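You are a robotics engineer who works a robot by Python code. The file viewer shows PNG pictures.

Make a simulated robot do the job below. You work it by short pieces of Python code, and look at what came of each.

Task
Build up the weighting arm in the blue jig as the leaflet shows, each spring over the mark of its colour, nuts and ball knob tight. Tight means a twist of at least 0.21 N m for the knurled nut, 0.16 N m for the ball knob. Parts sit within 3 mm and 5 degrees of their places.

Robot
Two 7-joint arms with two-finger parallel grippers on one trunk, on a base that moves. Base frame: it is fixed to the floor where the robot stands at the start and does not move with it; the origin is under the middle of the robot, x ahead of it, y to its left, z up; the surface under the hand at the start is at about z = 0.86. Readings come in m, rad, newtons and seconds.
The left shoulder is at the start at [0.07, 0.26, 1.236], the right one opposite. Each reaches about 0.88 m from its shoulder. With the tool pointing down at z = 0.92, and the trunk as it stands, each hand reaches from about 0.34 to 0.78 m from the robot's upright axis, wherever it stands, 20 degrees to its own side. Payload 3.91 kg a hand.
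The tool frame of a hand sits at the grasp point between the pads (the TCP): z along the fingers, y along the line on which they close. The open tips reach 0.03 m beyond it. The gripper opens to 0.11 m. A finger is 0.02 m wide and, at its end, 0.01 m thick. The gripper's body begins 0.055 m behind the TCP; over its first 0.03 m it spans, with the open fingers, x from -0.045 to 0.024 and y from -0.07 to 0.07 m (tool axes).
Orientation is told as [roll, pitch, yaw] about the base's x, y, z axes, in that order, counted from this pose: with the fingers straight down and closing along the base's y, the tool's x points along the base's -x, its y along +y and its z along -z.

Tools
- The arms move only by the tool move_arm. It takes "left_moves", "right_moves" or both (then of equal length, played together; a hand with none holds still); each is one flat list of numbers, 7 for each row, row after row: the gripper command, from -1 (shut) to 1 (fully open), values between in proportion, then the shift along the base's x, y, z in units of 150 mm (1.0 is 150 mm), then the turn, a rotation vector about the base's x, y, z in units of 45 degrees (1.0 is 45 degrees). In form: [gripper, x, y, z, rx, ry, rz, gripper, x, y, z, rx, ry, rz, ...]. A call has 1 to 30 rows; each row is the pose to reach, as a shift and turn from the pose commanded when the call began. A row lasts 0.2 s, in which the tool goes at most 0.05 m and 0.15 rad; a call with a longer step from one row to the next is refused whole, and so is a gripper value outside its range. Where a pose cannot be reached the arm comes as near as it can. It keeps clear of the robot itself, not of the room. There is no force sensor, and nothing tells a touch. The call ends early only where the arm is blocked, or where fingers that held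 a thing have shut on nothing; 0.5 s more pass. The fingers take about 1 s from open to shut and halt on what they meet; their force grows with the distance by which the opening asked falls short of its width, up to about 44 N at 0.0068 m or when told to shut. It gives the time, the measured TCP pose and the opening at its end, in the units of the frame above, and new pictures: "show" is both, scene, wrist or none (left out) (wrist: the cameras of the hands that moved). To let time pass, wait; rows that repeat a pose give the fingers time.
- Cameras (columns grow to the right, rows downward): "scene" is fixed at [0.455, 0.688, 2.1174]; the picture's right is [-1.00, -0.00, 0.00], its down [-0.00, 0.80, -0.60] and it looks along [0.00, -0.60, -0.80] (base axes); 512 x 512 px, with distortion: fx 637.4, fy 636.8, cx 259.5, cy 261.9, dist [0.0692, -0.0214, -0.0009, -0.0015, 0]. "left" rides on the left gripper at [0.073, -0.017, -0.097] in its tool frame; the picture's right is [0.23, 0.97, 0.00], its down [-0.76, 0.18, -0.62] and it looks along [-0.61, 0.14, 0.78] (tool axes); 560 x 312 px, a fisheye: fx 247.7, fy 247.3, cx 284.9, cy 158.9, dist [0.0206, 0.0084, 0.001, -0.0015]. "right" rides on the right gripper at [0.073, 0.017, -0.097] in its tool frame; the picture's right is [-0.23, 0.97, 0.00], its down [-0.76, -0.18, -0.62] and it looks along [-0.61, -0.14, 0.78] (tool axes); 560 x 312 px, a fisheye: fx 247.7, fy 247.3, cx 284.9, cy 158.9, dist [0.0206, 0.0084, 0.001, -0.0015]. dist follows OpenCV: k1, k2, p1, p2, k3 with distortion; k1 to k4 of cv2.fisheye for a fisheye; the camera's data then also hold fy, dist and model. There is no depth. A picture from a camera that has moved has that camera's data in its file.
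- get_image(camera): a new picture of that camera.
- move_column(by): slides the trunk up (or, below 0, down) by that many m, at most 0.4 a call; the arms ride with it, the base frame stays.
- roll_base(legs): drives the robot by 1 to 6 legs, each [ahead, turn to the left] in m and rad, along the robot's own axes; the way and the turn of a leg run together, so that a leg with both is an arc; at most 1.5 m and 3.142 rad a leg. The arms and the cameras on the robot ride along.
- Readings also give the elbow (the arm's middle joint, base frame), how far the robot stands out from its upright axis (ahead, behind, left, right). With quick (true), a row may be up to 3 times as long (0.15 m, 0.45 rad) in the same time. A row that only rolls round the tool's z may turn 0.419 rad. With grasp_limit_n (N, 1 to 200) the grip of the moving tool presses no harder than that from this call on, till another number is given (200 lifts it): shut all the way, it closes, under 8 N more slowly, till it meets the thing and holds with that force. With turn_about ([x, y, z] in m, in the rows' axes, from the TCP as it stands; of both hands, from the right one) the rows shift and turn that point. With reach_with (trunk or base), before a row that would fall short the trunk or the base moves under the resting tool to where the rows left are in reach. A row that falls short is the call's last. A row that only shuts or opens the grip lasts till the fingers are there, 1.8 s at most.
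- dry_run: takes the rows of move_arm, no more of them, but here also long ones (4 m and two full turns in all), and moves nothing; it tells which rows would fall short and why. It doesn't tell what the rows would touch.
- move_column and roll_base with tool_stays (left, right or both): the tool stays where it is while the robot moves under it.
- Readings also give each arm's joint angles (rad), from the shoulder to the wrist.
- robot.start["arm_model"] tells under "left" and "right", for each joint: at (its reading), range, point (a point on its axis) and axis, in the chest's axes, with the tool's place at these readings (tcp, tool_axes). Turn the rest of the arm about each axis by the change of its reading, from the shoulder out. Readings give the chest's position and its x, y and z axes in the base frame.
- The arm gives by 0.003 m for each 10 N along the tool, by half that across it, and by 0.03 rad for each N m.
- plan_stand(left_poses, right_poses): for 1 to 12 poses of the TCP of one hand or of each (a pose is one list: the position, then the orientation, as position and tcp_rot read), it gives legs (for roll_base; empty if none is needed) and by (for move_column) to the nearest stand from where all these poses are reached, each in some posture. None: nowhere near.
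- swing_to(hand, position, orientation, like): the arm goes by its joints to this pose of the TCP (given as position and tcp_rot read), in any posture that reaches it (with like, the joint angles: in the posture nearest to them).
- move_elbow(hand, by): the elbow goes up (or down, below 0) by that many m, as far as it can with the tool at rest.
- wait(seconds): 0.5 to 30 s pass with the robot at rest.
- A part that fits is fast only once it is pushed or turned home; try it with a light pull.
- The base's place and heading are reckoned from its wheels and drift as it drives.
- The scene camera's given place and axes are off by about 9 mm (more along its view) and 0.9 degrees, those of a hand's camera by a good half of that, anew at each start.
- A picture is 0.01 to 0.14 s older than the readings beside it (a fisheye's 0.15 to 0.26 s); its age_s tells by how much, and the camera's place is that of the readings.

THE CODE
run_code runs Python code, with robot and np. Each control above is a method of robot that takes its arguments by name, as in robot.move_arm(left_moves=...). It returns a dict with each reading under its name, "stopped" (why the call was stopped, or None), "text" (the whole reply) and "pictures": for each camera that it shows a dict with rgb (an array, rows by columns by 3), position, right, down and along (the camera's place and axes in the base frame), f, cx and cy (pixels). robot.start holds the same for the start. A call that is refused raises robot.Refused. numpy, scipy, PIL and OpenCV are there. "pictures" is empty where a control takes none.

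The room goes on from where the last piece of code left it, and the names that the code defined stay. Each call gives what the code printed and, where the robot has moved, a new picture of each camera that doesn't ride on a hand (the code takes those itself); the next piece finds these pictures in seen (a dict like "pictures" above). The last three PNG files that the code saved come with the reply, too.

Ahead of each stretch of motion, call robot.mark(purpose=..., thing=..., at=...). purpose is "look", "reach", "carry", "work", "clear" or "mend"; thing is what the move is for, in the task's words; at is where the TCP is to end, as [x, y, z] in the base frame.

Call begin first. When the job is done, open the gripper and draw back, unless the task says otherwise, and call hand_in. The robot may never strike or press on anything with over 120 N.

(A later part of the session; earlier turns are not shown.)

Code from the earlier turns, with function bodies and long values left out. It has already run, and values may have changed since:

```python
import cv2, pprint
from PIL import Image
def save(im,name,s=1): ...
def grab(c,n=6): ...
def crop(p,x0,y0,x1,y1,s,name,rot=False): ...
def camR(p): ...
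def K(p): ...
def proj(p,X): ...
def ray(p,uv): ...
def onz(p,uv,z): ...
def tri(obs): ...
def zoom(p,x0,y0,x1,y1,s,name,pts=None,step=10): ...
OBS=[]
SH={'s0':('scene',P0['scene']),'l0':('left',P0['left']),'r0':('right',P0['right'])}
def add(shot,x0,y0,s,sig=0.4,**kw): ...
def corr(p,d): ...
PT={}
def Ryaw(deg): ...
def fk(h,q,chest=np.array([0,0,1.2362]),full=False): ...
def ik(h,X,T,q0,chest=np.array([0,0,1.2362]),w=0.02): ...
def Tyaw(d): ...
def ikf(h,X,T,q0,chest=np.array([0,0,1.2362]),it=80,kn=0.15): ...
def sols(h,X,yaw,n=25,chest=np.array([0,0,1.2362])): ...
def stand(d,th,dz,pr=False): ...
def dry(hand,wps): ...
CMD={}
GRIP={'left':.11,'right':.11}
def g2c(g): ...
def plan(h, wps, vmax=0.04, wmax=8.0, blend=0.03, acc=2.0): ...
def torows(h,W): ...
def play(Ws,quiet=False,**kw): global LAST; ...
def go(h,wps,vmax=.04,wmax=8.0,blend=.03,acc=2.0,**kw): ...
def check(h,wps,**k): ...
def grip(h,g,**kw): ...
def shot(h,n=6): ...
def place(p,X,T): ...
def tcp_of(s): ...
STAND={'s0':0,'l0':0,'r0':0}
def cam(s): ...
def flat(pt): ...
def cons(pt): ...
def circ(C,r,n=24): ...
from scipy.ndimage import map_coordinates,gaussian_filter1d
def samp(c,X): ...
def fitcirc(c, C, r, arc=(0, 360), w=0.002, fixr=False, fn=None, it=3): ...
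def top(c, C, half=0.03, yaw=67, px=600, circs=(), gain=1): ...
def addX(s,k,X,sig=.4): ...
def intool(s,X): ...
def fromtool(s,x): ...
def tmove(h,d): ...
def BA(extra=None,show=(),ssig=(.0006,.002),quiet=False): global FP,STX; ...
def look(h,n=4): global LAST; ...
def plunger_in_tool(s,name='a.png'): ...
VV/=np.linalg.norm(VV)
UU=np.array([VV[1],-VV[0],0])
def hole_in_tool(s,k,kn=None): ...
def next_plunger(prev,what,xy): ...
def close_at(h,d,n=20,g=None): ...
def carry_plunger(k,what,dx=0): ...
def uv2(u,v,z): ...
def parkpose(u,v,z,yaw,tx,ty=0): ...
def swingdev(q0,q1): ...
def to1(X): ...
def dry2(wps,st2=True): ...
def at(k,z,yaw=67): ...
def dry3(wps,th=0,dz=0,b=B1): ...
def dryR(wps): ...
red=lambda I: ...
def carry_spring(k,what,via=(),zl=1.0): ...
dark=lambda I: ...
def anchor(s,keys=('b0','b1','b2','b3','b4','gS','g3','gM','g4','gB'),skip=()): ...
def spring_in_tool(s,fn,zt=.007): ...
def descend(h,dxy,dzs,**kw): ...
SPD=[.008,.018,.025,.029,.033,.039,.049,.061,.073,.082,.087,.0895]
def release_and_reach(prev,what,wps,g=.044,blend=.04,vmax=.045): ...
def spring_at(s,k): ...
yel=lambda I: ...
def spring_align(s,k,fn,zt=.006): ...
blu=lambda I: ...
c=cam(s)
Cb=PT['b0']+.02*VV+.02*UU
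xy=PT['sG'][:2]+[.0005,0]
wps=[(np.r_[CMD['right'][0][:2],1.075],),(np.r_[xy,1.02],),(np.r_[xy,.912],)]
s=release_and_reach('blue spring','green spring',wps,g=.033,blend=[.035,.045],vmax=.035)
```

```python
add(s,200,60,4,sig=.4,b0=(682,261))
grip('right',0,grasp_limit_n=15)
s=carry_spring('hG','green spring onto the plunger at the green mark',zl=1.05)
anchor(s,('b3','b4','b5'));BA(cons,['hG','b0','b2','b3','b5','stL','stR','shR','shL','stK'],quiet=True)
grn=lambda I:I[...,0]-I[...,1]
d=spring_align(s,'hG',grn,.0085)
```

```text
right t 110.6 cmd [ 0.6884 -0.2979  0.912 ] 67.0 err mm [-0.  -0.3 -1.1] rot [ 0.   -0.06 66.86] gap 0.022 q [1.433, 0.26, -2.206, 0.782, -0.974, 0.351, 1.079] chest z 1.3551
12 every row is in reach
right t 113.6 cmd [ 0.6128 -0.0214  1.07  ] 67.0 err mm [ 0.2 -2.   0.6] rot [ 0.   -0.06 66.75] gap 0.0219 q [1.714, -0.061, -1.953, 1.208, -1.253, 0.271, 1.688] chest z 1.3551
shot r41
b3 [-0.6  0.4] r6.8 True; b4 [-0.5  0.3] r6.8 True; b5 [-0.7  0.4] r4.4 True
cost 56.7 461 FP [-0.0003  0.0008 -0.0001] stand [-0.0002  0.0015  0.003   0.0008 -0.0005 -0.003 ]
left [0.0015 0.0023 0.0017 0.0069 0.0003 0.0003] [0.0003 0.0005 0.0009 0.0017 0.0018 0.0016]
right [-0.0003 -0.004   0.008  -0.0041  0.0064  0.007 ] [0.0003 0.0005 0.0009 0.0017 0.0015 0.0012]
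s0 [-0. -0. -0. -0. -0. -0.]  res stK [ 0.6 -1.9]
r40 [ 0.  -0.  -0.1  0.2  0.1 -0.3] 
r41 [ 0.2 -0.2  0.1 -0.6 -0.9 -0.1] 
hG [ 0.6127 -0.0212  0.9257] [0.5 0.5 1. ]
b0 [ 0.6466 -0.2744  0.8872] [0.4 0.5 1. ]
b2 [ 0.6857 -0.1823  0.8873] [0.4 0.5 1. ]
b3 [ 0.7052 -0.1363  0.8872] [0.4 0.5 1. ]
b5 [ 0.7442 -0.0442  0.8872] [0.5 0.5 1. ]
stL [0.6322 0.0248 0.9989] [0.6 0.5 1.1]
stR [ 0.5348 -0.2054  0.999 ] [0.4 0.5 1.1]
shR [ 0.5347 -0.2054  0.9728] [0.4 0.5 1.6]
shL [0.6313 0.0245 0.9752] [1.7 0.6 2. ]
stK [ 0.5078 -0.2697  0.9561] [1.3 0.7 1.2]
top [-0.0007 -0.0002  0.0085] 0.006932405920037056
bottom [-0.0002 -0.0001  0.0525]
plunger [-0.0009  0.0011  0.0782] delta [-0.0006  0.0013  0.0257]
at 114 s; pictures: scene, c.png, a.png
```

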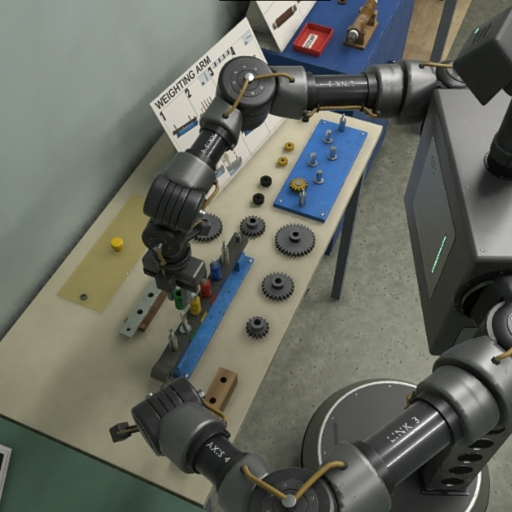

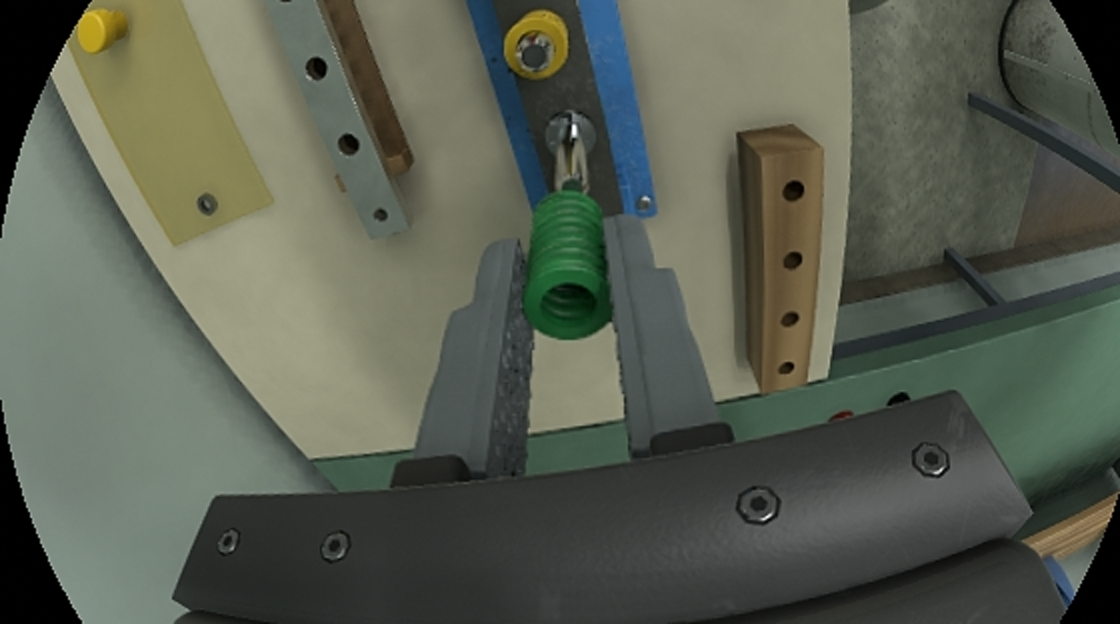

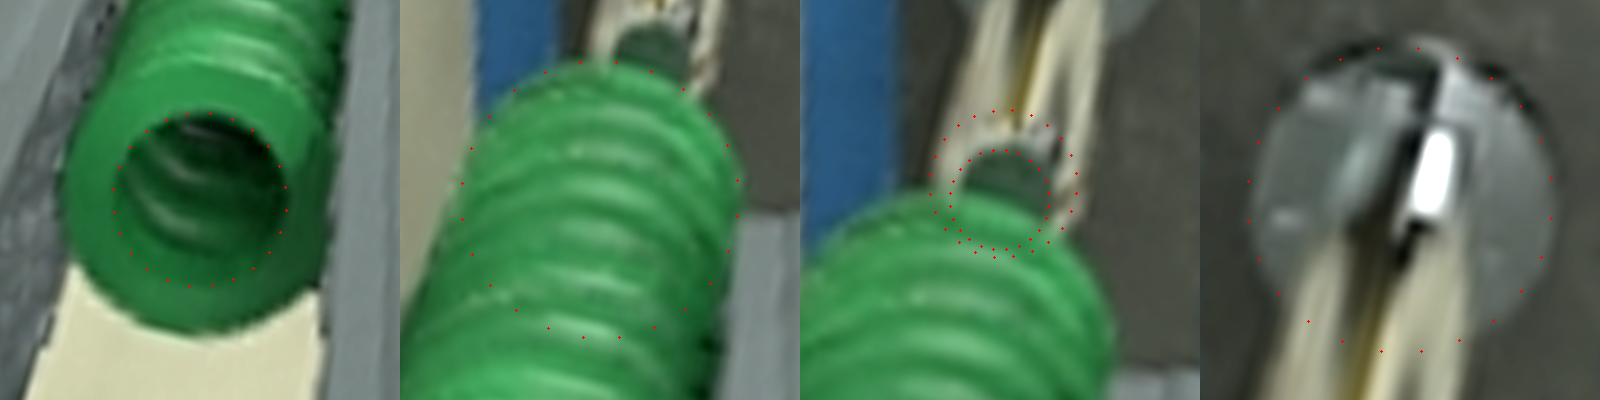

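```python
descend('right',(-.0005,.0015),np.array(SPD)-.0025)
s=look('right');c=cam(s);b,ims=spring_in_tool(s,grn,.0085)
zoom(c,180,0,400,200,4,'a.png',proj(c,np.r_[circ(PT['hG'],.012)]))
```

```text
right t 116.9 cmd [ 0.6116 -0.0204  0.983 ] 67.0 err mm [ 0.5  0.3 -1.2] rot [ 0.   -0.06 66.86] gap 0.0219 q [1.564, -0.101, -2.046, 1.105, -1.14, 0.199, 1.655] chest z 1.3548
shot r42
top [-0.0005  0.0008  0.0085] 0.00599989349197634
bottom [ 0.001  -0.0006  0.0525]
at 117 s; pictures: scene, a.png
```

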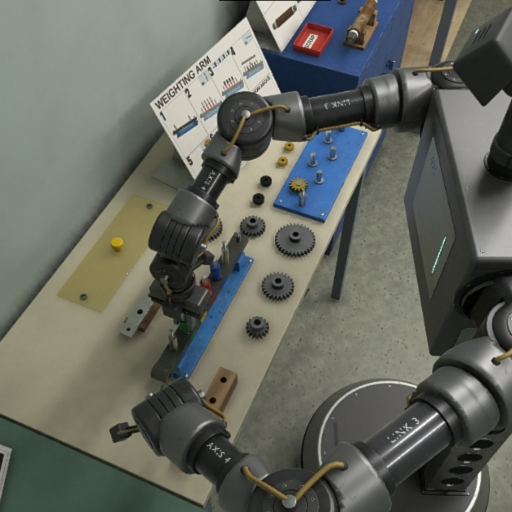

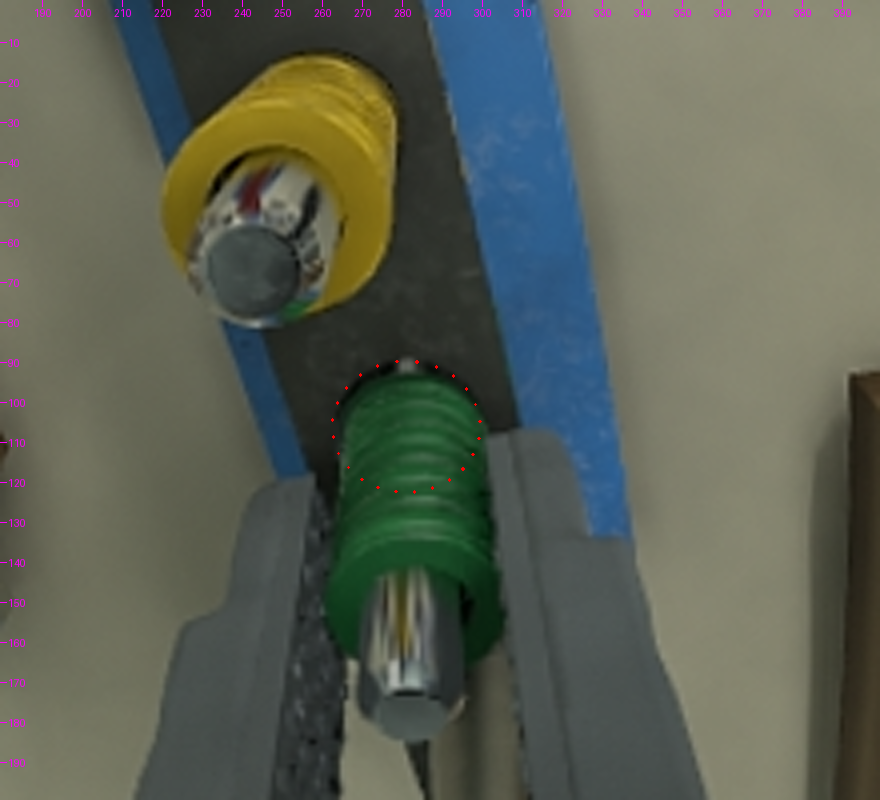

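```python
BC=(PT['b2']+PT['b3'])/2;xy=BC[:2]
wps=[(np.r_[CMD['right'][0][:2],1.07],67.1,.05),(np.r_[xy,1.01],),(np.r_[xy,.902],)]
GRIP['right']=.05
assert check('right',wps,blend=[.035,.045],vmax=.035)
s=release_and_reach('green spring','top bar',wps,g=.05,blend=[.035,.045],vmax=.035)
def bar_in_tool(s,z=None):
    c=cam(s);out=[];ims=[]
    for k,x in[('b1',.075),('b2',.025),('b3',-.025)]:
        C,r,E=fitcirc(c,PT[k] if z is None else fromtool(s,[x,0,z]),.0068,w=.003);out.append(intool(s,C));print(k,out[-1],r,proj(c,C));ims.append(top(c,C,.025,67.1,400,circs=[circ(C,r)],gain=1.2))
    save(np.hstack(ims),'a.png');save(c['rgb'],'c.png',2.5);return np.array(out)
o=bar_in_tool(s)
```

```text
12 every row is in reach
right t 118.1 cmd [ 0.6116 -0.0204  0.983 ] 67.0 err mm [ 0.7  0.5 -1.5] rot [ 0.   -0.06 66.86] gap 0.0499 q [1.562, -0.103, -2.046, 1.101, -1.138, 0.201, 1.655] chest z 1.3548
shot r43
12 every row is in reach
right t 120.9 cmd [ 0.6954 -0.1593  0.902 ] 67.1 err mm [ 1.  -1.  -0.1] rot [ 0.    0.06 66.86] gap 0.0499 q [1.367, -0.079, -2.316, 0.503, -0.979, 0.494, 1.216] chest z 1.3568
shot r44
b1 [0.0745 0.0009 0.0151] 0.006680154874111521 [[241.3878  -7.7784]]
b2 [0.0247 0.0013 0.0151] 0.006897497201304347 [[273.9585 100.6809]]
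b3 [-0.0257  0.0015  0.0152] 0.0069787947787374165 [[296.7045 178.7508]]
at 121 s; pictures: scene, b.png, a.png, c.png
```

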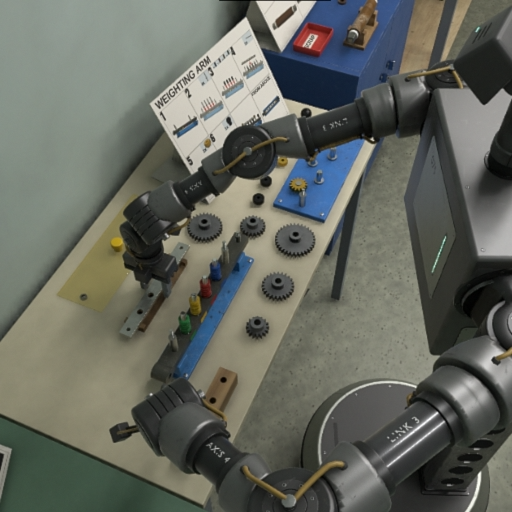

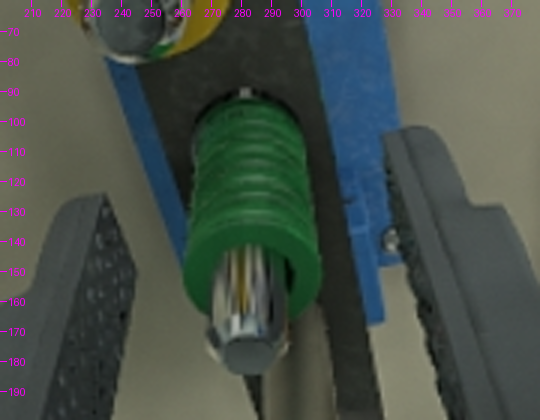

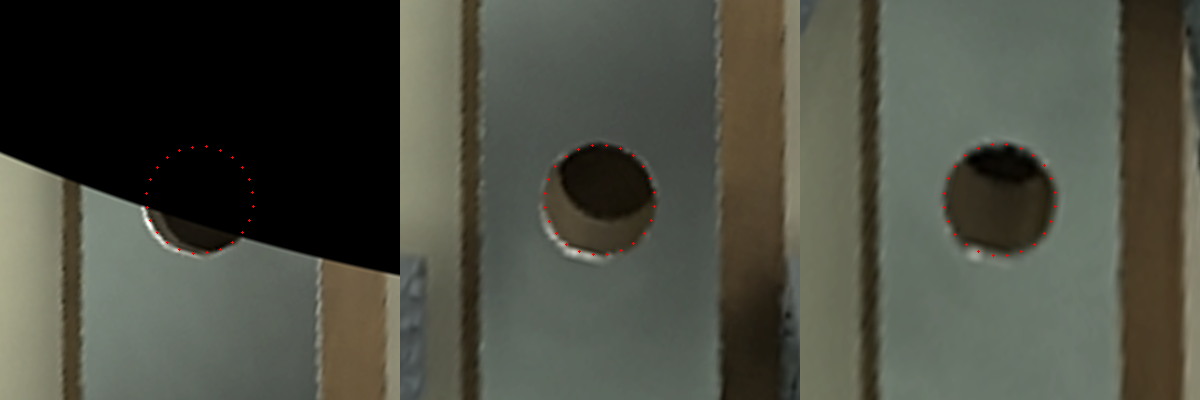

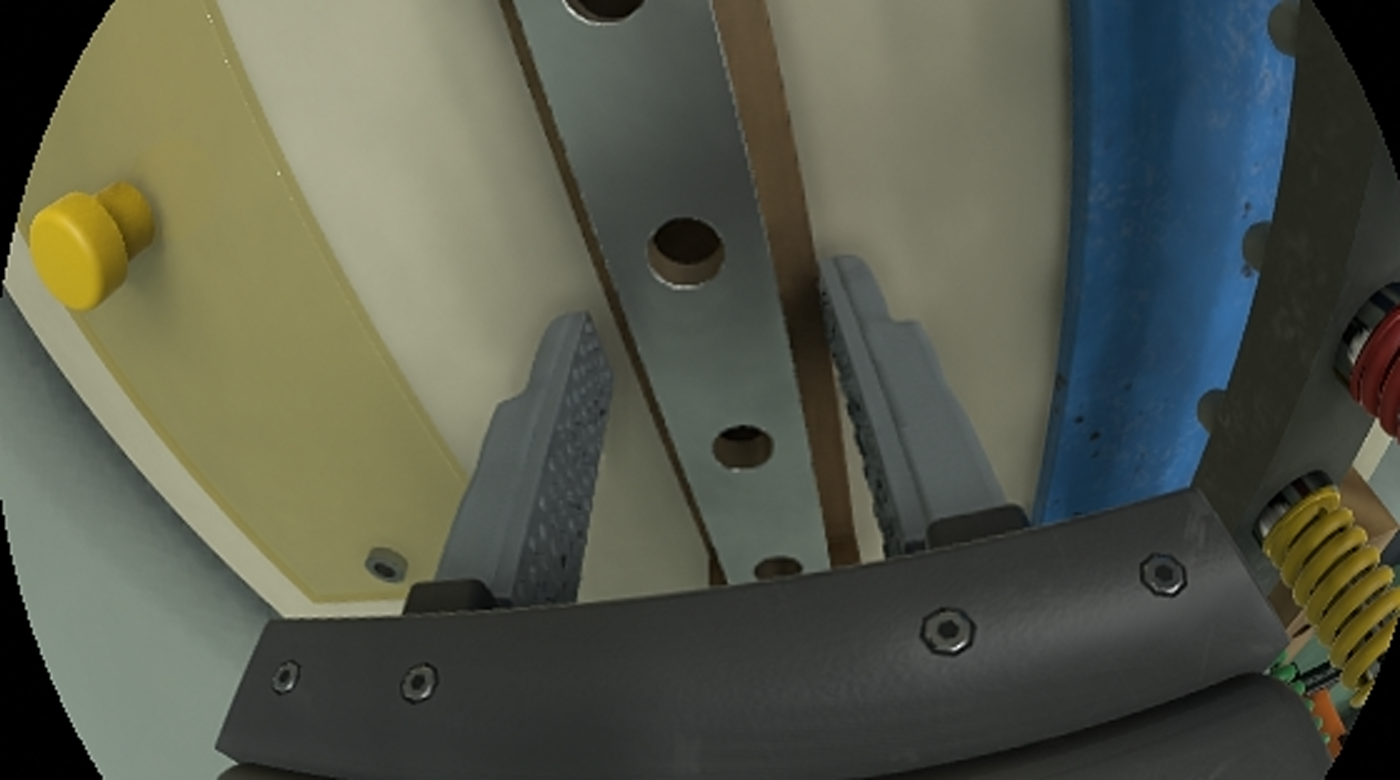

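```python
c=cam(s)
for k in['b2','b3']: C,r,E=fitcirc(c,PT[k],.0068,w=.003);addX(s,k,C,.3)
sl0=shot('left',8);STAND[sl0]=2;SC0=grab('scene',8)
close_at('right',[-.0004,.0014,0],200)
JC=(PT['hR']+PT['hY'])/2;xy=JC[:2]
robot.mark(purpose='carry',thing='top bar onto the studs and plungers',at=[*map(float,xy),0.997])
wps=[(np.r_[CMD['right'][0][:2],1.06]-.01*UU,),(np.r_[xy,1.055],67.2),(np.r_[xy,1.029],)]
assert check('right',wps,blend=[.05,.015],vmax=.025)
go('right',wps,blend=[.05,.015],vmax=.025,acc=3)
s=look('right');o=bar_in_tool(s,.015)
sl=shot('left',8);STAND[sl]=2;SC1=grab('scene',8)
a=cam(sl0);b=cam(sl)
save(np.hstack([a['rgb'][30:150,390:500],b['rgb'][30:150,390:500]]),'b.png',7)
```

```text
shot l45
right t 122.1 cmd [ 0.6943 -0.1584  0.902 ] 67.1 err mm [ 1.8 -0.9 -0.9] rot [ 0.    0.06 67.32] gap 0.0297 q [1.368, -0.073, -2.309, 0.517, -0.979, 0.483, 1.211] chest z 1.3567
14 every row is in reach
right t 126.2 cmd [ 0.5835 -0.0903  1.029 ] 67.2 err mm [-0.6 -0.6 -0.2] rot [ 0.06  0.11 67.32] gap 0.0297 q [1.66, 0.145, -1.962, 1.496, -1.201, 0.117, 1.749] chest z 1.3523
shot r46
b1 [0.0731 0.0004 0.015 ] 0.005044301918590985 [[240.8797  -4.1175]]
b2 [ 0.0239 -0.0002  0.015 ] 0.0068504975729398124 [[271.2092 103.0553]]
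b3 [-0.0258 -0.0001  0.015 ] 0.007057173854174615 [[294.0457 179.6412]]
shot l47
at 127 s; pictures: scene, a.png, c.png, b.png
```

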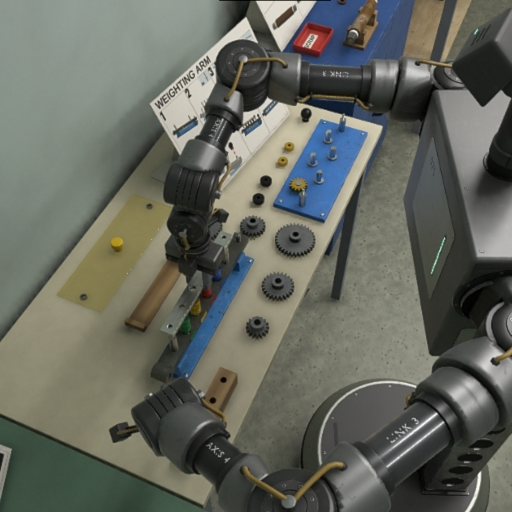

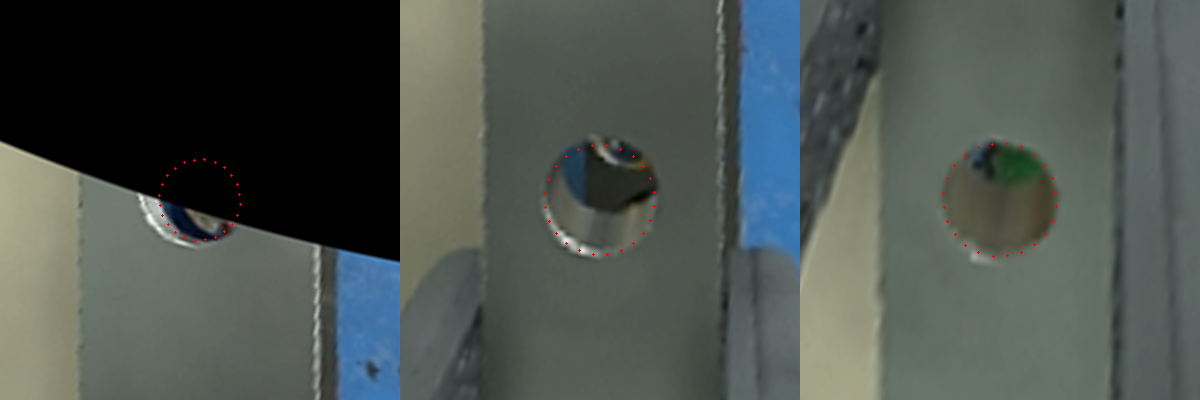

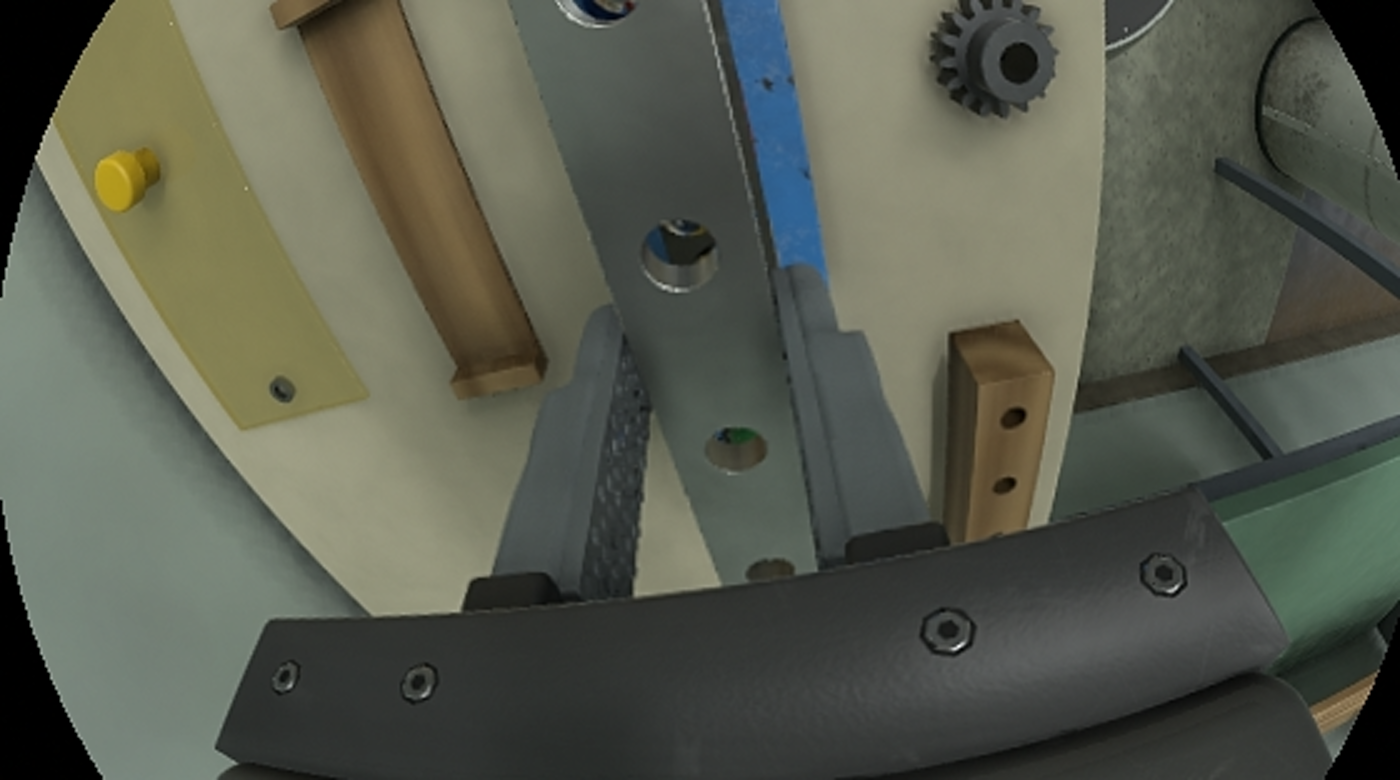

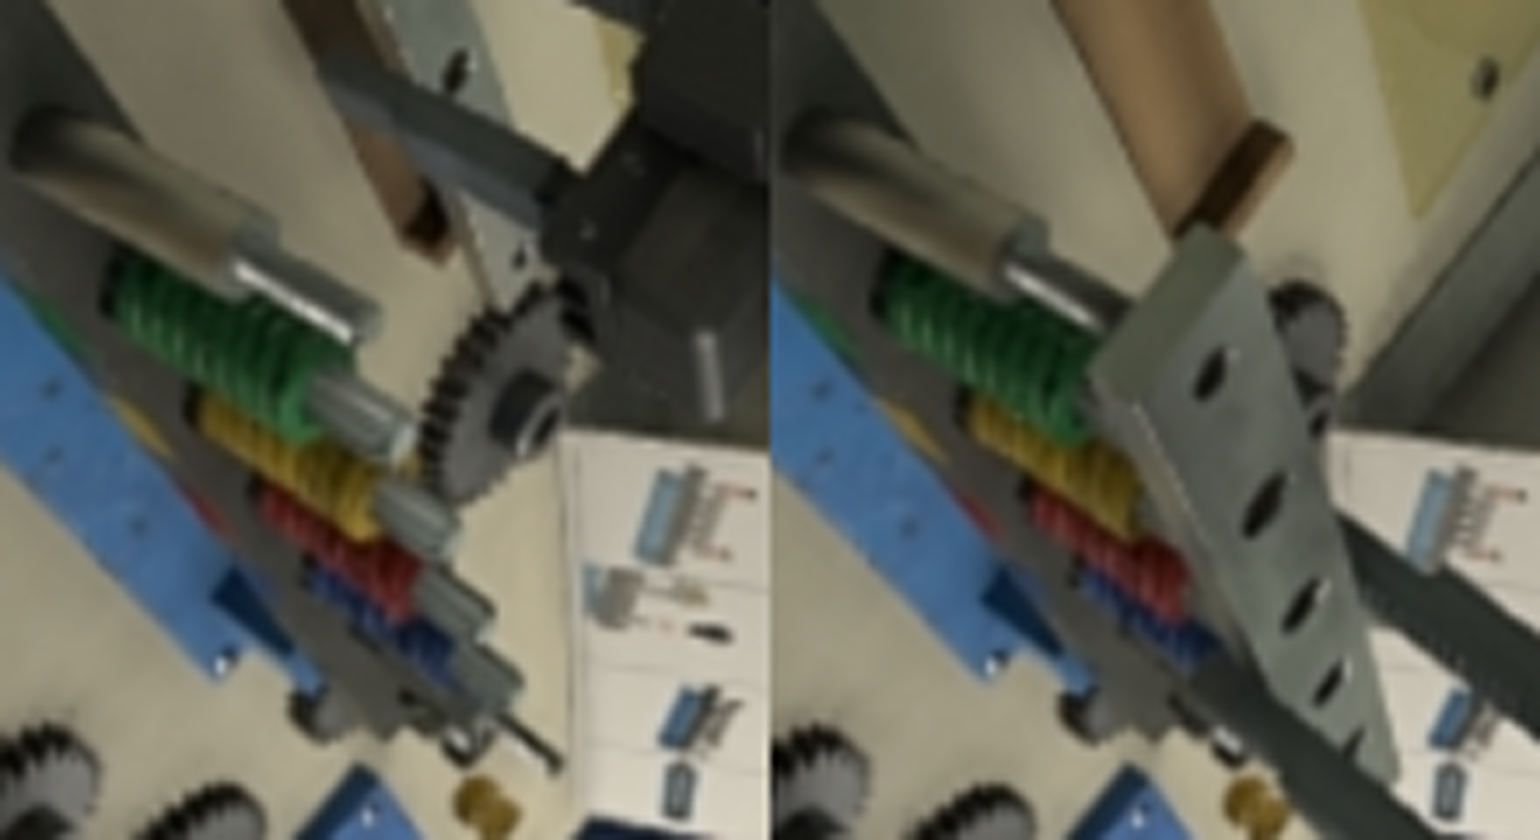

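```python
c=cam('r46')
NEW={'w1':(onz(c,(405.3,166.6),.9055),.0065),'w2':(onz(c,(401.5,193.8),.9055),.0065),'gr':(onz(c,(112.4,155.2),.864),.008)}
NEW['w3']=(NEW['w2'][0]+.05*VV,.0065);NEW['w4']=(NEW['w2'][0]+.1*VV,.0065)
ims=[]
for s_,keys in[('r28',['w1','w2','gr']),('r33',['w1','w2','w3','gr']),('r37',['w1','gr']),('r41',['w1','w2','w3','w4','gr']),('r44',['gr']),('r46',['w1','w2','gr']),('l45',['w1','w2','w3','w4']),('l20',['gr']),('l16',['gr']),('l12',['gr']),('l8',['gr'])]:
    c=cam(s_)
    for k in keys:
        C,r,E=fitcirc(c,NEW[k][0],NEW[k][1],w=.0035,fn=lambda I:I[...,0]);addX(s_,k,C,.3);print(s_,k,np.round((C-NEW[k][0])[:2]*1000,1),round(r*1000,1),end=' | ')
    print()
anchor('r46',('gS',))
add('l45',390,30,7,sig=.5,stL=(369,331),b0=(519,260),b3=(457,73),jR=(224,661));add('l45',390,30,7,sig=.7,stR=(556,762))
add('r41',0,0,2,sig=.5,jL=(645,203));add('l45',0,0,2.5,sig=.6,jL=(863,116))
BA(cons,['stL','stR','w1','gr'],quiet=True)
for k in['stR','hR','hY','stL']: print(k,intool('r46',PT[k]))
s='r46';c=cam(s)
for side in(-1,1):
    out=[]
    for x in np.arange(.065,-.07,-.015):
        ys=side*(.015+np.linspace(-.0025,.0025,51));X=np.array([[fromtool(s,[x+dx,y,.015]) for y in ys] for dx in np.linspace(-.004,.004,9)]);I=samp(c,X).mean(0)
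        g=np.linalg.norm(np.gradient(I,axis=0),axis=1);out.append(round(ys[g.argmax()]*1000,1))
    print(side,[float(v) for v in out])
cl=cam('l45')
for nm,k,p in[('b5','stL',(1214,374)),('b4','hG',(1267,503)),('b3','hY',(1305,604)),('b2','hR',(1332,684))]:
    uv=(390+(p[0]-770)/7-.5,30+p[1]/7-.5);v=ray(cl,uv)[0];t=((PT[k]-cl['position'])@VV)/(v@VV);X=cl['position']+v*t;print(nm,'du',round((X-PT[k])@UU*1000,2),'z',X[2],'du per dv',v@UU/(v@VV))
S=dict(cam('s0'));S['rgb']=SC0['rgb'];S1=dict(S);S1['rgb']=SC1['rgb']
zoom(S,160,220,250,345,8,'a.png',proj(S,[PT['stL'],PT['stR']]));zoom(S1,160,220,250,345,8,'b.png',proj(S,[np.r_[PT[k][:2],1.0138] for k in['stL','hG','hY','hR','hB','stR']]))
save(np.hstack([np.array(Image.open('a.png')),np.array(Image.open('b.png'))]),'a.png')
cl=dict(cl);cl['rgb']=SH['l47'][1]['rgb'];zoom(cl,425,55,490,145,12,'b.png',proj(cl,np.concatenate([circ(np.r_[PT[k][:2],1.0138],.0045 if k=='stL' else .0068,12) for k in['stL','hG','hY','hR']]+[[np.r_[PT['stL'][:2],z]+.014*VV+a*.015*UU for a in(-1,1) for z in(1.0138,1.0058)]])))
```

```text
r28 w1 [ 0.4 -0.8] 6.8 | r28 w2 [-0.1 -0.9] 6.7 | r28 gr [-0.1 -0.4] 9.5 | 
r33 w1 [-0.  -1.2] 6.8 | r33 w2 [-0.2 -1.4] 6.7 | r33 w3 [-0.2 -1.4] 6.6 | r33 gr [ 0.4 -0.3] 9.6 | 
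r37 w1 [ 0.1 -1.3] 6.8 | r37 gr [ 0.8 -0.6] 9.0 | 
r41 w1 [ 0.2 -1.7] 6.8 | r41 w2 [-0.4 -1.9] 6.7 | r41 w3 [-0.1 -2. ] 6.7 | r41 w4 [-0.3 -2.1] 6.6 | r41 gr [0. 1.] 10.1 | 
r44 gr [-0.9 -0. ] 8.8 | 
r46 w1 [ 0.7 -0. ] 6.9 | r46 w2 [ 0.1 -0. ] 6.8 | r46 gr [-2.   0.3] 8.8 | 
l45 w1 [-0.1 -0.8] 6.4 | l45 w2 [-0.4 -0.7] 6.5 | l45 w3 [-0.1 -1. ] 6.6 | l45 w4 [ 0.1 -1.1] 6.7 | 
l20 gr [ 0.9 -0.5] 8.6 | 
l16 gr [ 1.4 -0.2] 8.6 | 
l12 gr [1.2 0.1] 8.7 | 
l8 gr [1.4 0.2] 8.7 | 
gS [0.2 0.7] r8.2 True
cost 148.0 518 FP [-0.0003  0.0009 -0.0003] stand [-0.0003  0.0014  0.0032  0.0008 -0.0003 -0.0034]
left [ 0.0013  0.0023  0.0013  0.006   0.0011 -0.0002] [0.0003 0.0005 0.0008 0.0016 0.0016 0.0014]
right [-0.0002 -0.0039  0.0074 -0.0046  0.0056  0.0066] [0.0003 0.0005 0.0008 0.0015 0.0014 0.0011]
s0 [ 0.  0. -0.  0.  0.  0.]  res stK [ 0.6 -2. ]
l45 [ 0.3  0.5 -0.8  1.1  2.4  2.1]  res b3 [ -6.1 -15.5]
r46 [-0.4 -0.2  0.3 -2.6 -2.   1.4] 
stL [0.632  0.0247 0.9995] [0.5 0.4 1. ]
stR [ 0.5348 -0.2057  0.9995] [0.4 0.4 1. ]
w1 [0.5273 0.0858 0.905 ] [0.4 0.6 0.9]
gr [ 0.8659 -0.1449  0.8628] [1.  0.5 1.2]
stR [0.1244 0.0004 0.0301]
hR [0.0243 0.0001 0.1032]
hY [-0.0257 -0.0002  0.1031]
stL [-0.1255 -0.0007  0.0295]
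-1 [-14.9, -14.9, -14.8, -14.8, -17.3, -16.9, -15.2, -15.3, -15.4, -15.5]
1 [15.4, 15.3, 15.4, 17.3, 15.7, 15.5, 15.7, 13.9, 13.5, 13.3]
b5 du 0.39 z 1.0145823259783007 du per dv -0.30078597854327227
b4 du 0.81 z 1.0145620123318573 du per dv -0.25183034668416493
b3 du 0.97 z 1.0148522879836612 du per dv -0.21613870259271023
b2 du 0.98 z 1.0150341739296211 du per dv -0.18885095218314465
at 127 s; pictures: a.png, b.png
```

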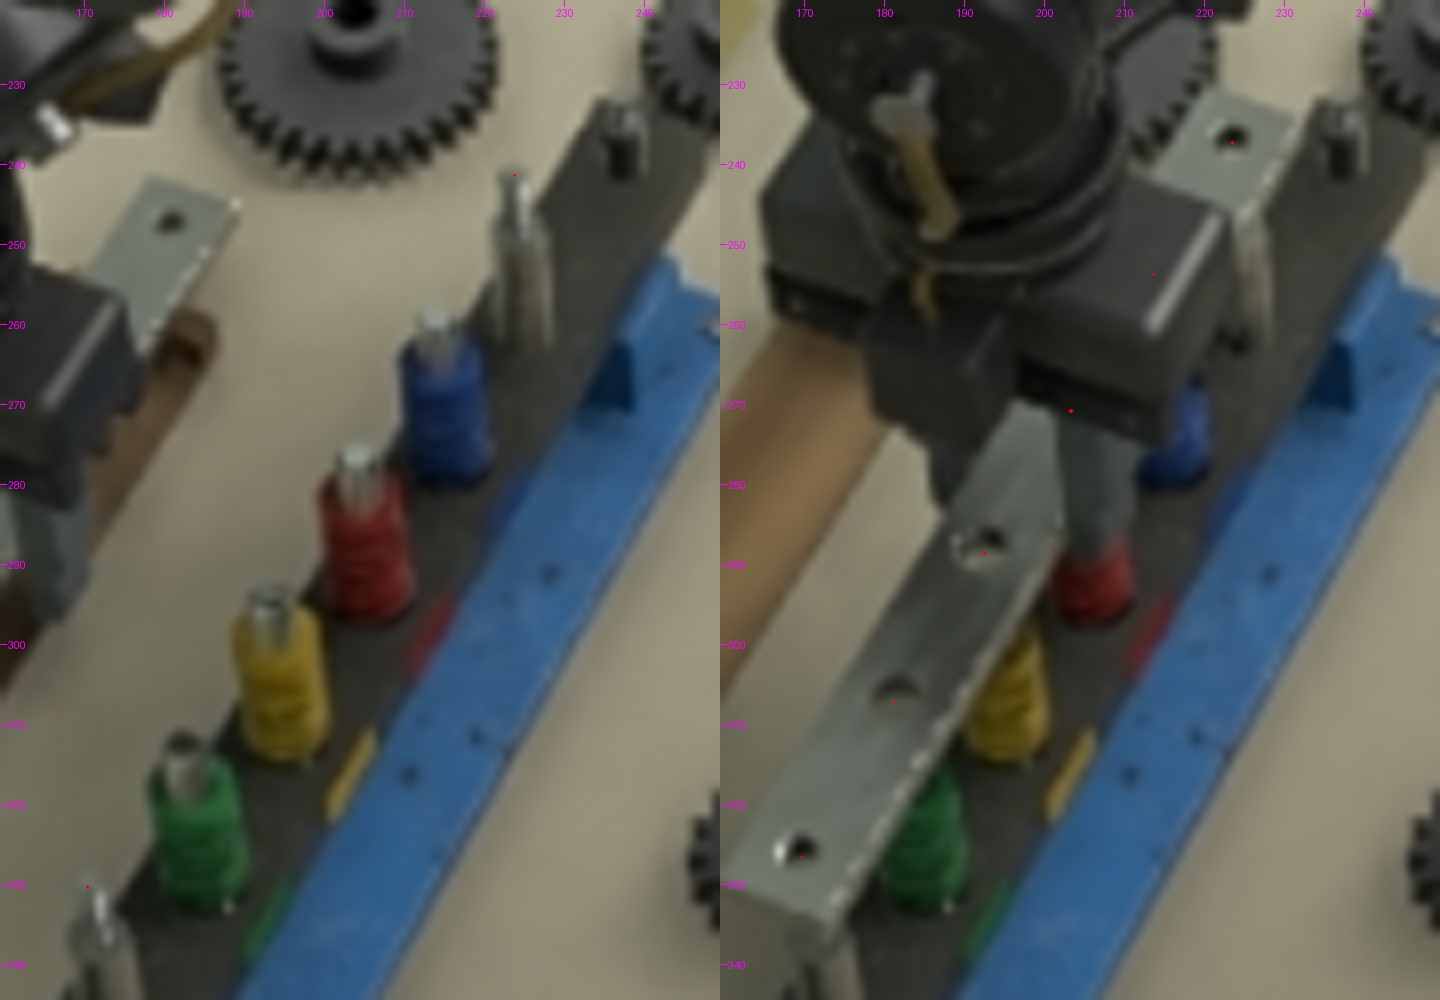

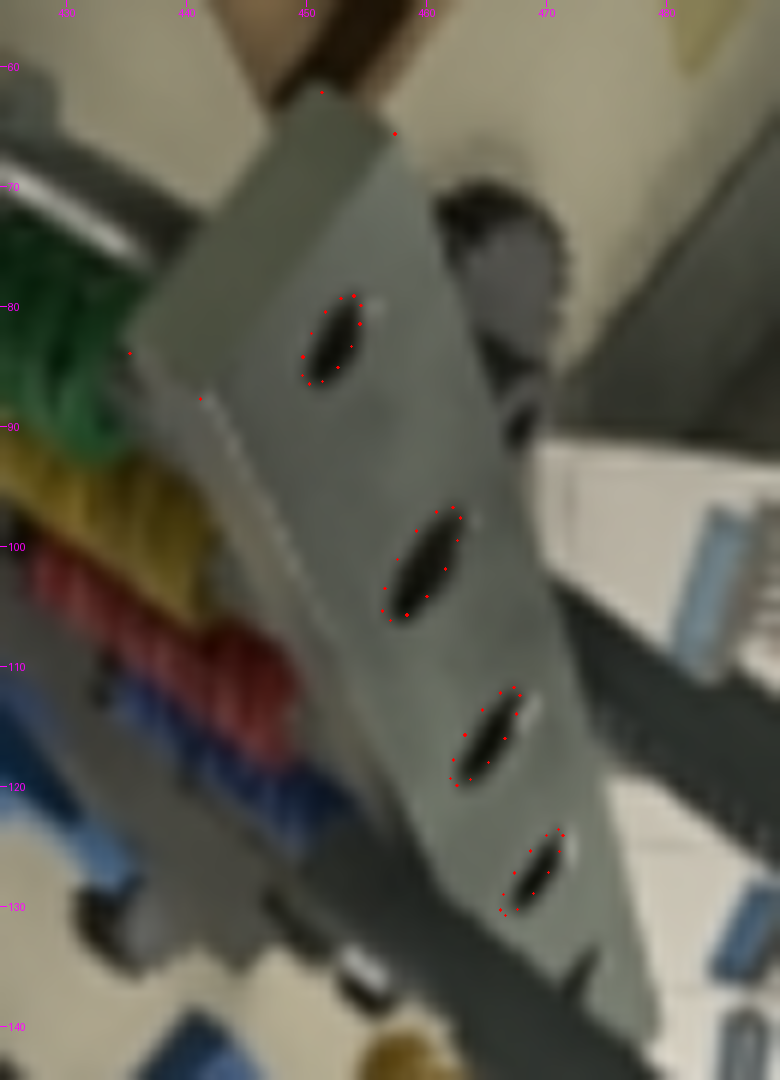

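```python
OBS[:]=[o for o in OBS if not(o[0]=='l45' and o[1]=='b3') and o[1]!='gr']
# planar patch matching of rust spots on the jig plate and the cover's grommet
def patch(c,C,half=.012,px=96): return top(c,np.asarray(C),half,67.1,px).astype(np.float32)
def match(ref,s_,C,half=.008):
    a=patch(cam(ref),C,half,int(half*2/.0002));b=patch(cam(s_),C,half+.003,int((half+.003)*2/.0002))
    R=cv2.matchTemplate(b,a,cv2.TM_CCOEFF_NORMED);j,i=np.unravel_index(R.argmax(),R.shape);T=Tyaw(67.1);n=(R.shape[0]-1)/2
    return C+T[:,1]*(i-n)*.0002-T[:,0]*(j-n)*.0002,R.max()
c=cam('r46')
for k,C,half,ss in[('sp1',onz(c,(307,33),.8675),.006,['r28','r29','r37','r38']),('gr',onz(c,(112.4,155.2),.864),.012,['r28','r33','r37','r41']),('yk2',onz(c,(46,72),.89),.018,['r28','r33','r37'])]:
    addX('r46',k,C,.25)
    for s_ in ss:
        X,q=match('r46',s_,C,half);print(k,s_,np.round((X-C)*1000,1),round(q,2))
        if q>.8: addX(s_,k,X,.25)
BA(cons,['stL','stR','sp1','gr'],quiet=True)
for k in['stR','hR','hY','stL']: print(k,intool('r46',PT[k]))
VV=(PT['stL']-PT['stR']);VV[2]=0;VV/=np.linalg.norm(VV);UU=np.array([VV[1],-VV[0],0]);JC=(PT['hR']+PT['hY'])/2
def edge(s_,u0,z,vs,fn):
    c=cam(s_);out=[]
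    for v in vs:
        us=u0+np.linspace(-.004,.004,81);X=np.array([[np.r_[JC[:2],z]+UU*u+VV*(v+dv) for u in us] for dv in np.linspace(-.006,.006,13)]);I=samp(c,X).mean(0)
        g=gaussian_filter1d(np.gradient(fn(I)),3);out.append(float(round(us[g.argmax()]*1000,1)))
    return out
for s_,vs in[('r46',[-.065,-.05,-.035,-.02,-.005,.01]),('r28',[-.08,-.065,-.05,-.035,-.02,-.005]),('r33',[-.035,-.02,-.005,.01,.03,.045]),('r37',[-.13,-.11,-.09,-.065]),('r41',[.03,.045,.06,.08])]:
    print(s_,'plate',edge(s_,-.04,.8675,vs,lambda I:I[:,2]-I[:,0]),'arm',edge(s_,-.018,.9257,vs,lambda I:-I[:,2]))
cl=cam('l45')
for nm,k,p in[('b5','stL',(334,343)),('b4','hG',(425,566)),('b3','hY',(490,738)),('b2','hR',(536,874))]:
    uv=(425+p[0]/12-.5,55+p[1]/12-.5);v=ray(cl,uv)[0];t=((PT[k]-cl['position'])@VV)/(v@VV);X=cl['position']+v*t;print(nm,'du',round((X-PT[k])@UU*1000,2),'z',X[2])
zoom(cl,385,35,460,110,12,'b.png',proj(cl,np.r_[circ(PT['stL']-[0,0,.001],.004),circ(np.r_[PT['stL'][:2],.974],.008),circ(np.r_[PT['stL'][:2],.9257],.008)]))
```

```text
sp1 r28 [-0.2  0.1  0. ] 0.98
sp1 r29 [-0.6  0.2  0. ] 0.98
sp1 r37 [0.1 0.2 0. ] 0.98
sp1 r38 [-0.   0.4  0. ] 0.63
gr r28 [-1.8 -0.6  0. ] 0.98
gr r33 [-1.9 -0.3  0. ] 0.98
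gr r37 [-2.2 -0.6  0. ] 0.91
gr r41 [-1.7 -0.4  0. ] 0.95
yk2 r28 [-2.2  0.5  0. ] 0.98
yk2 r33 [-2.4  1.   0. ] 0.98
yk2 r37 [-3.   0.6  0. ] 0.92
cost 63.2 516 FP [-0.0003  0.0009 -0.0002] stand [-0.0002  0.0014  0.003   0.0005 -0.0006 -0.0027]
left [ 0.0014  0.0023  0.0015  0.0065  0.0006 -0.    ] [0.0003 0.0005 0.0008 0.0016 0.0016 0.0015]
right [-0.0003 -0.0039  0.0078 -0.0038  0.0066  0.0072] [0.0003 0.0005 0.0008 0.0015 0.0014 0.0011]
l45 [ 0.1  0.3 -0.6 -0.2  1.1  1. ] 
r46 [-0.3 -0.5 -0.3 -0.7  0.7  0.3] 
stL [0.6317 0.0248 0.9998] [0.5 0.4 1. ]
stR [ 0.5347 -0.2055  0.9998] [0.4 0.4 1. ]
sp1 [ 0.5459 -0.1025  0.8691] [0.4 0.7 2.3]
gr [ 0.8648 -0.1454  0.8624] [1.7 0.6 1.8]
stR [0.1242 0.0005 0.0291]
hR [0.0241 0.0002 0.1027]
hY [-0.0259  0.      0.1026]
stL [-0.1258 -0.0001  0.0288]
r46 plate [-41.6, -40.0, -39.9, -39.9, -39.9, -39.9] arm [-18.4, -18.2, -18.2, -18.3, -18.0, -18.0]
r28 plate [-40.3, -39.9, -39.9, -39.9, -39.7, -39.8] arm [-18.2, -18.3, -18.0, -18.2, -18.2, -17.9]
r33 plate [-41.4, -39.9, -40.0, -40.0, -40.0, -39.8] arm [-18.5, -18.5, -18.1, -18.3, -18.0, -18.0]
r37 plate [-40.2, -39.9, -39.8, -39.8] arm [-18.0, -18.0, -18.2, -17.9]
r41 plate [-39.7, -39.7, -39.6, -39.7] arm [-17.9, -17.9, -17.9, -18.0]
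b5 du -0.25 z 1.014723566288668
b4 du -0.16 z 1.0147500170721864
b3 du -0.07 z 1.014878994300785
b2 du -0.14 z 1.014865157690163
at 127 s; pictures: b.png
```

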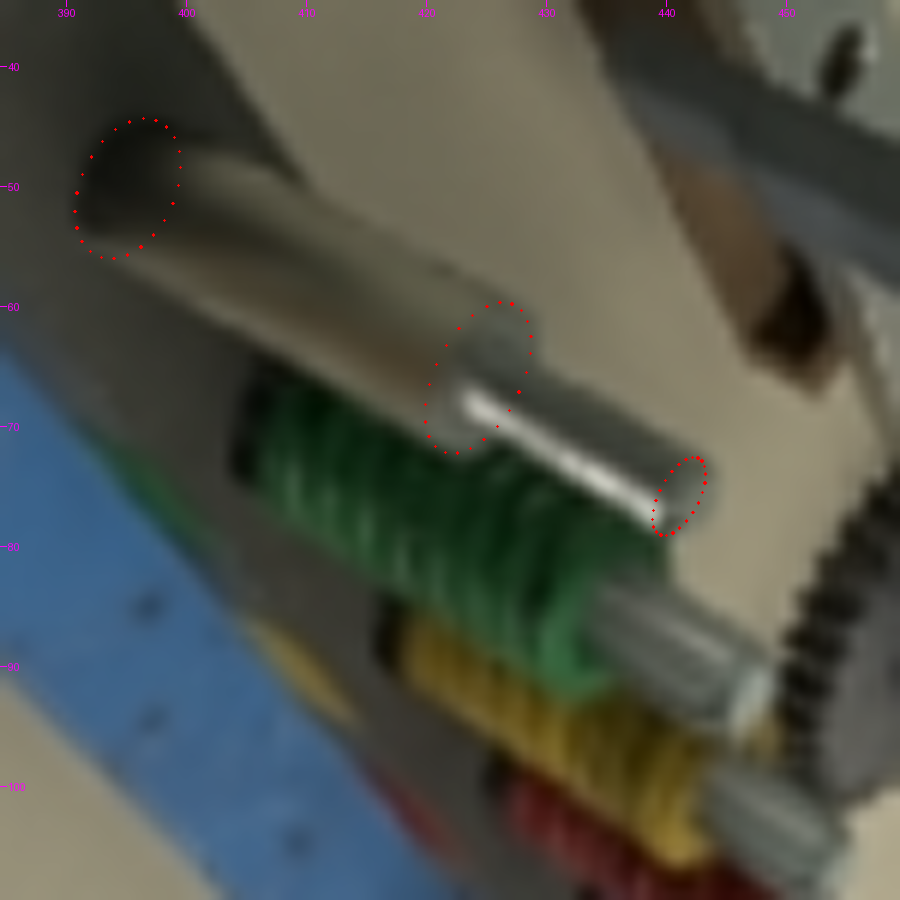

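```python
descend('right',(-.0005,.0001),[.003,.0055,.0075,.009,.0105])
s=look('right');o=bar_in_tool(s,.0142)
def leftbar(z,name='b.png'):
    cl=dict(cam('l45'));cl['rgb']=grab('left',6)['rgb']
    zoom(cl,410,50,490,145,10,name,proj(cl,np.concatenate([circ(np.r_[PT[k][:2],z],.0045 if k=='stL' else .0068,12) for k in['stL','hG','hY','hR']]+[[np.r_[PT['stL'][:2],zz]+.014*VV+a*.015*UU for a in(-1,1) for zz in(z,z-.008)]])));return cl
cl=leftbar(1.0147-.0105)
```

```text
right t 128.1 cmd [ 0.5836 -0.0898  1.0185] 67.2 err mm [ 0.2 -1.3  0.4] rot [ 0.06  0.11 67.32] gap 0.0297 q [1.642, 0.138, -1.969, 1.477, -1.19, 0.106, 1.74] chest z 1.3523
shot r48
b1 [0.0747 0.0003 0.0142] 0.006777031569055084 [[239.514   -7.6854]]
b2 [ 0.0246 -0.0001  0.0142] 0.007158982480107141 [[271.0984 102.2948]]
b3 [-0.0251  0.0001  0.0142] 0.007011872695229534 [[294.0714 179.5883]]
at 129 s; pictures: scene, a.png, c.png, b.png
```

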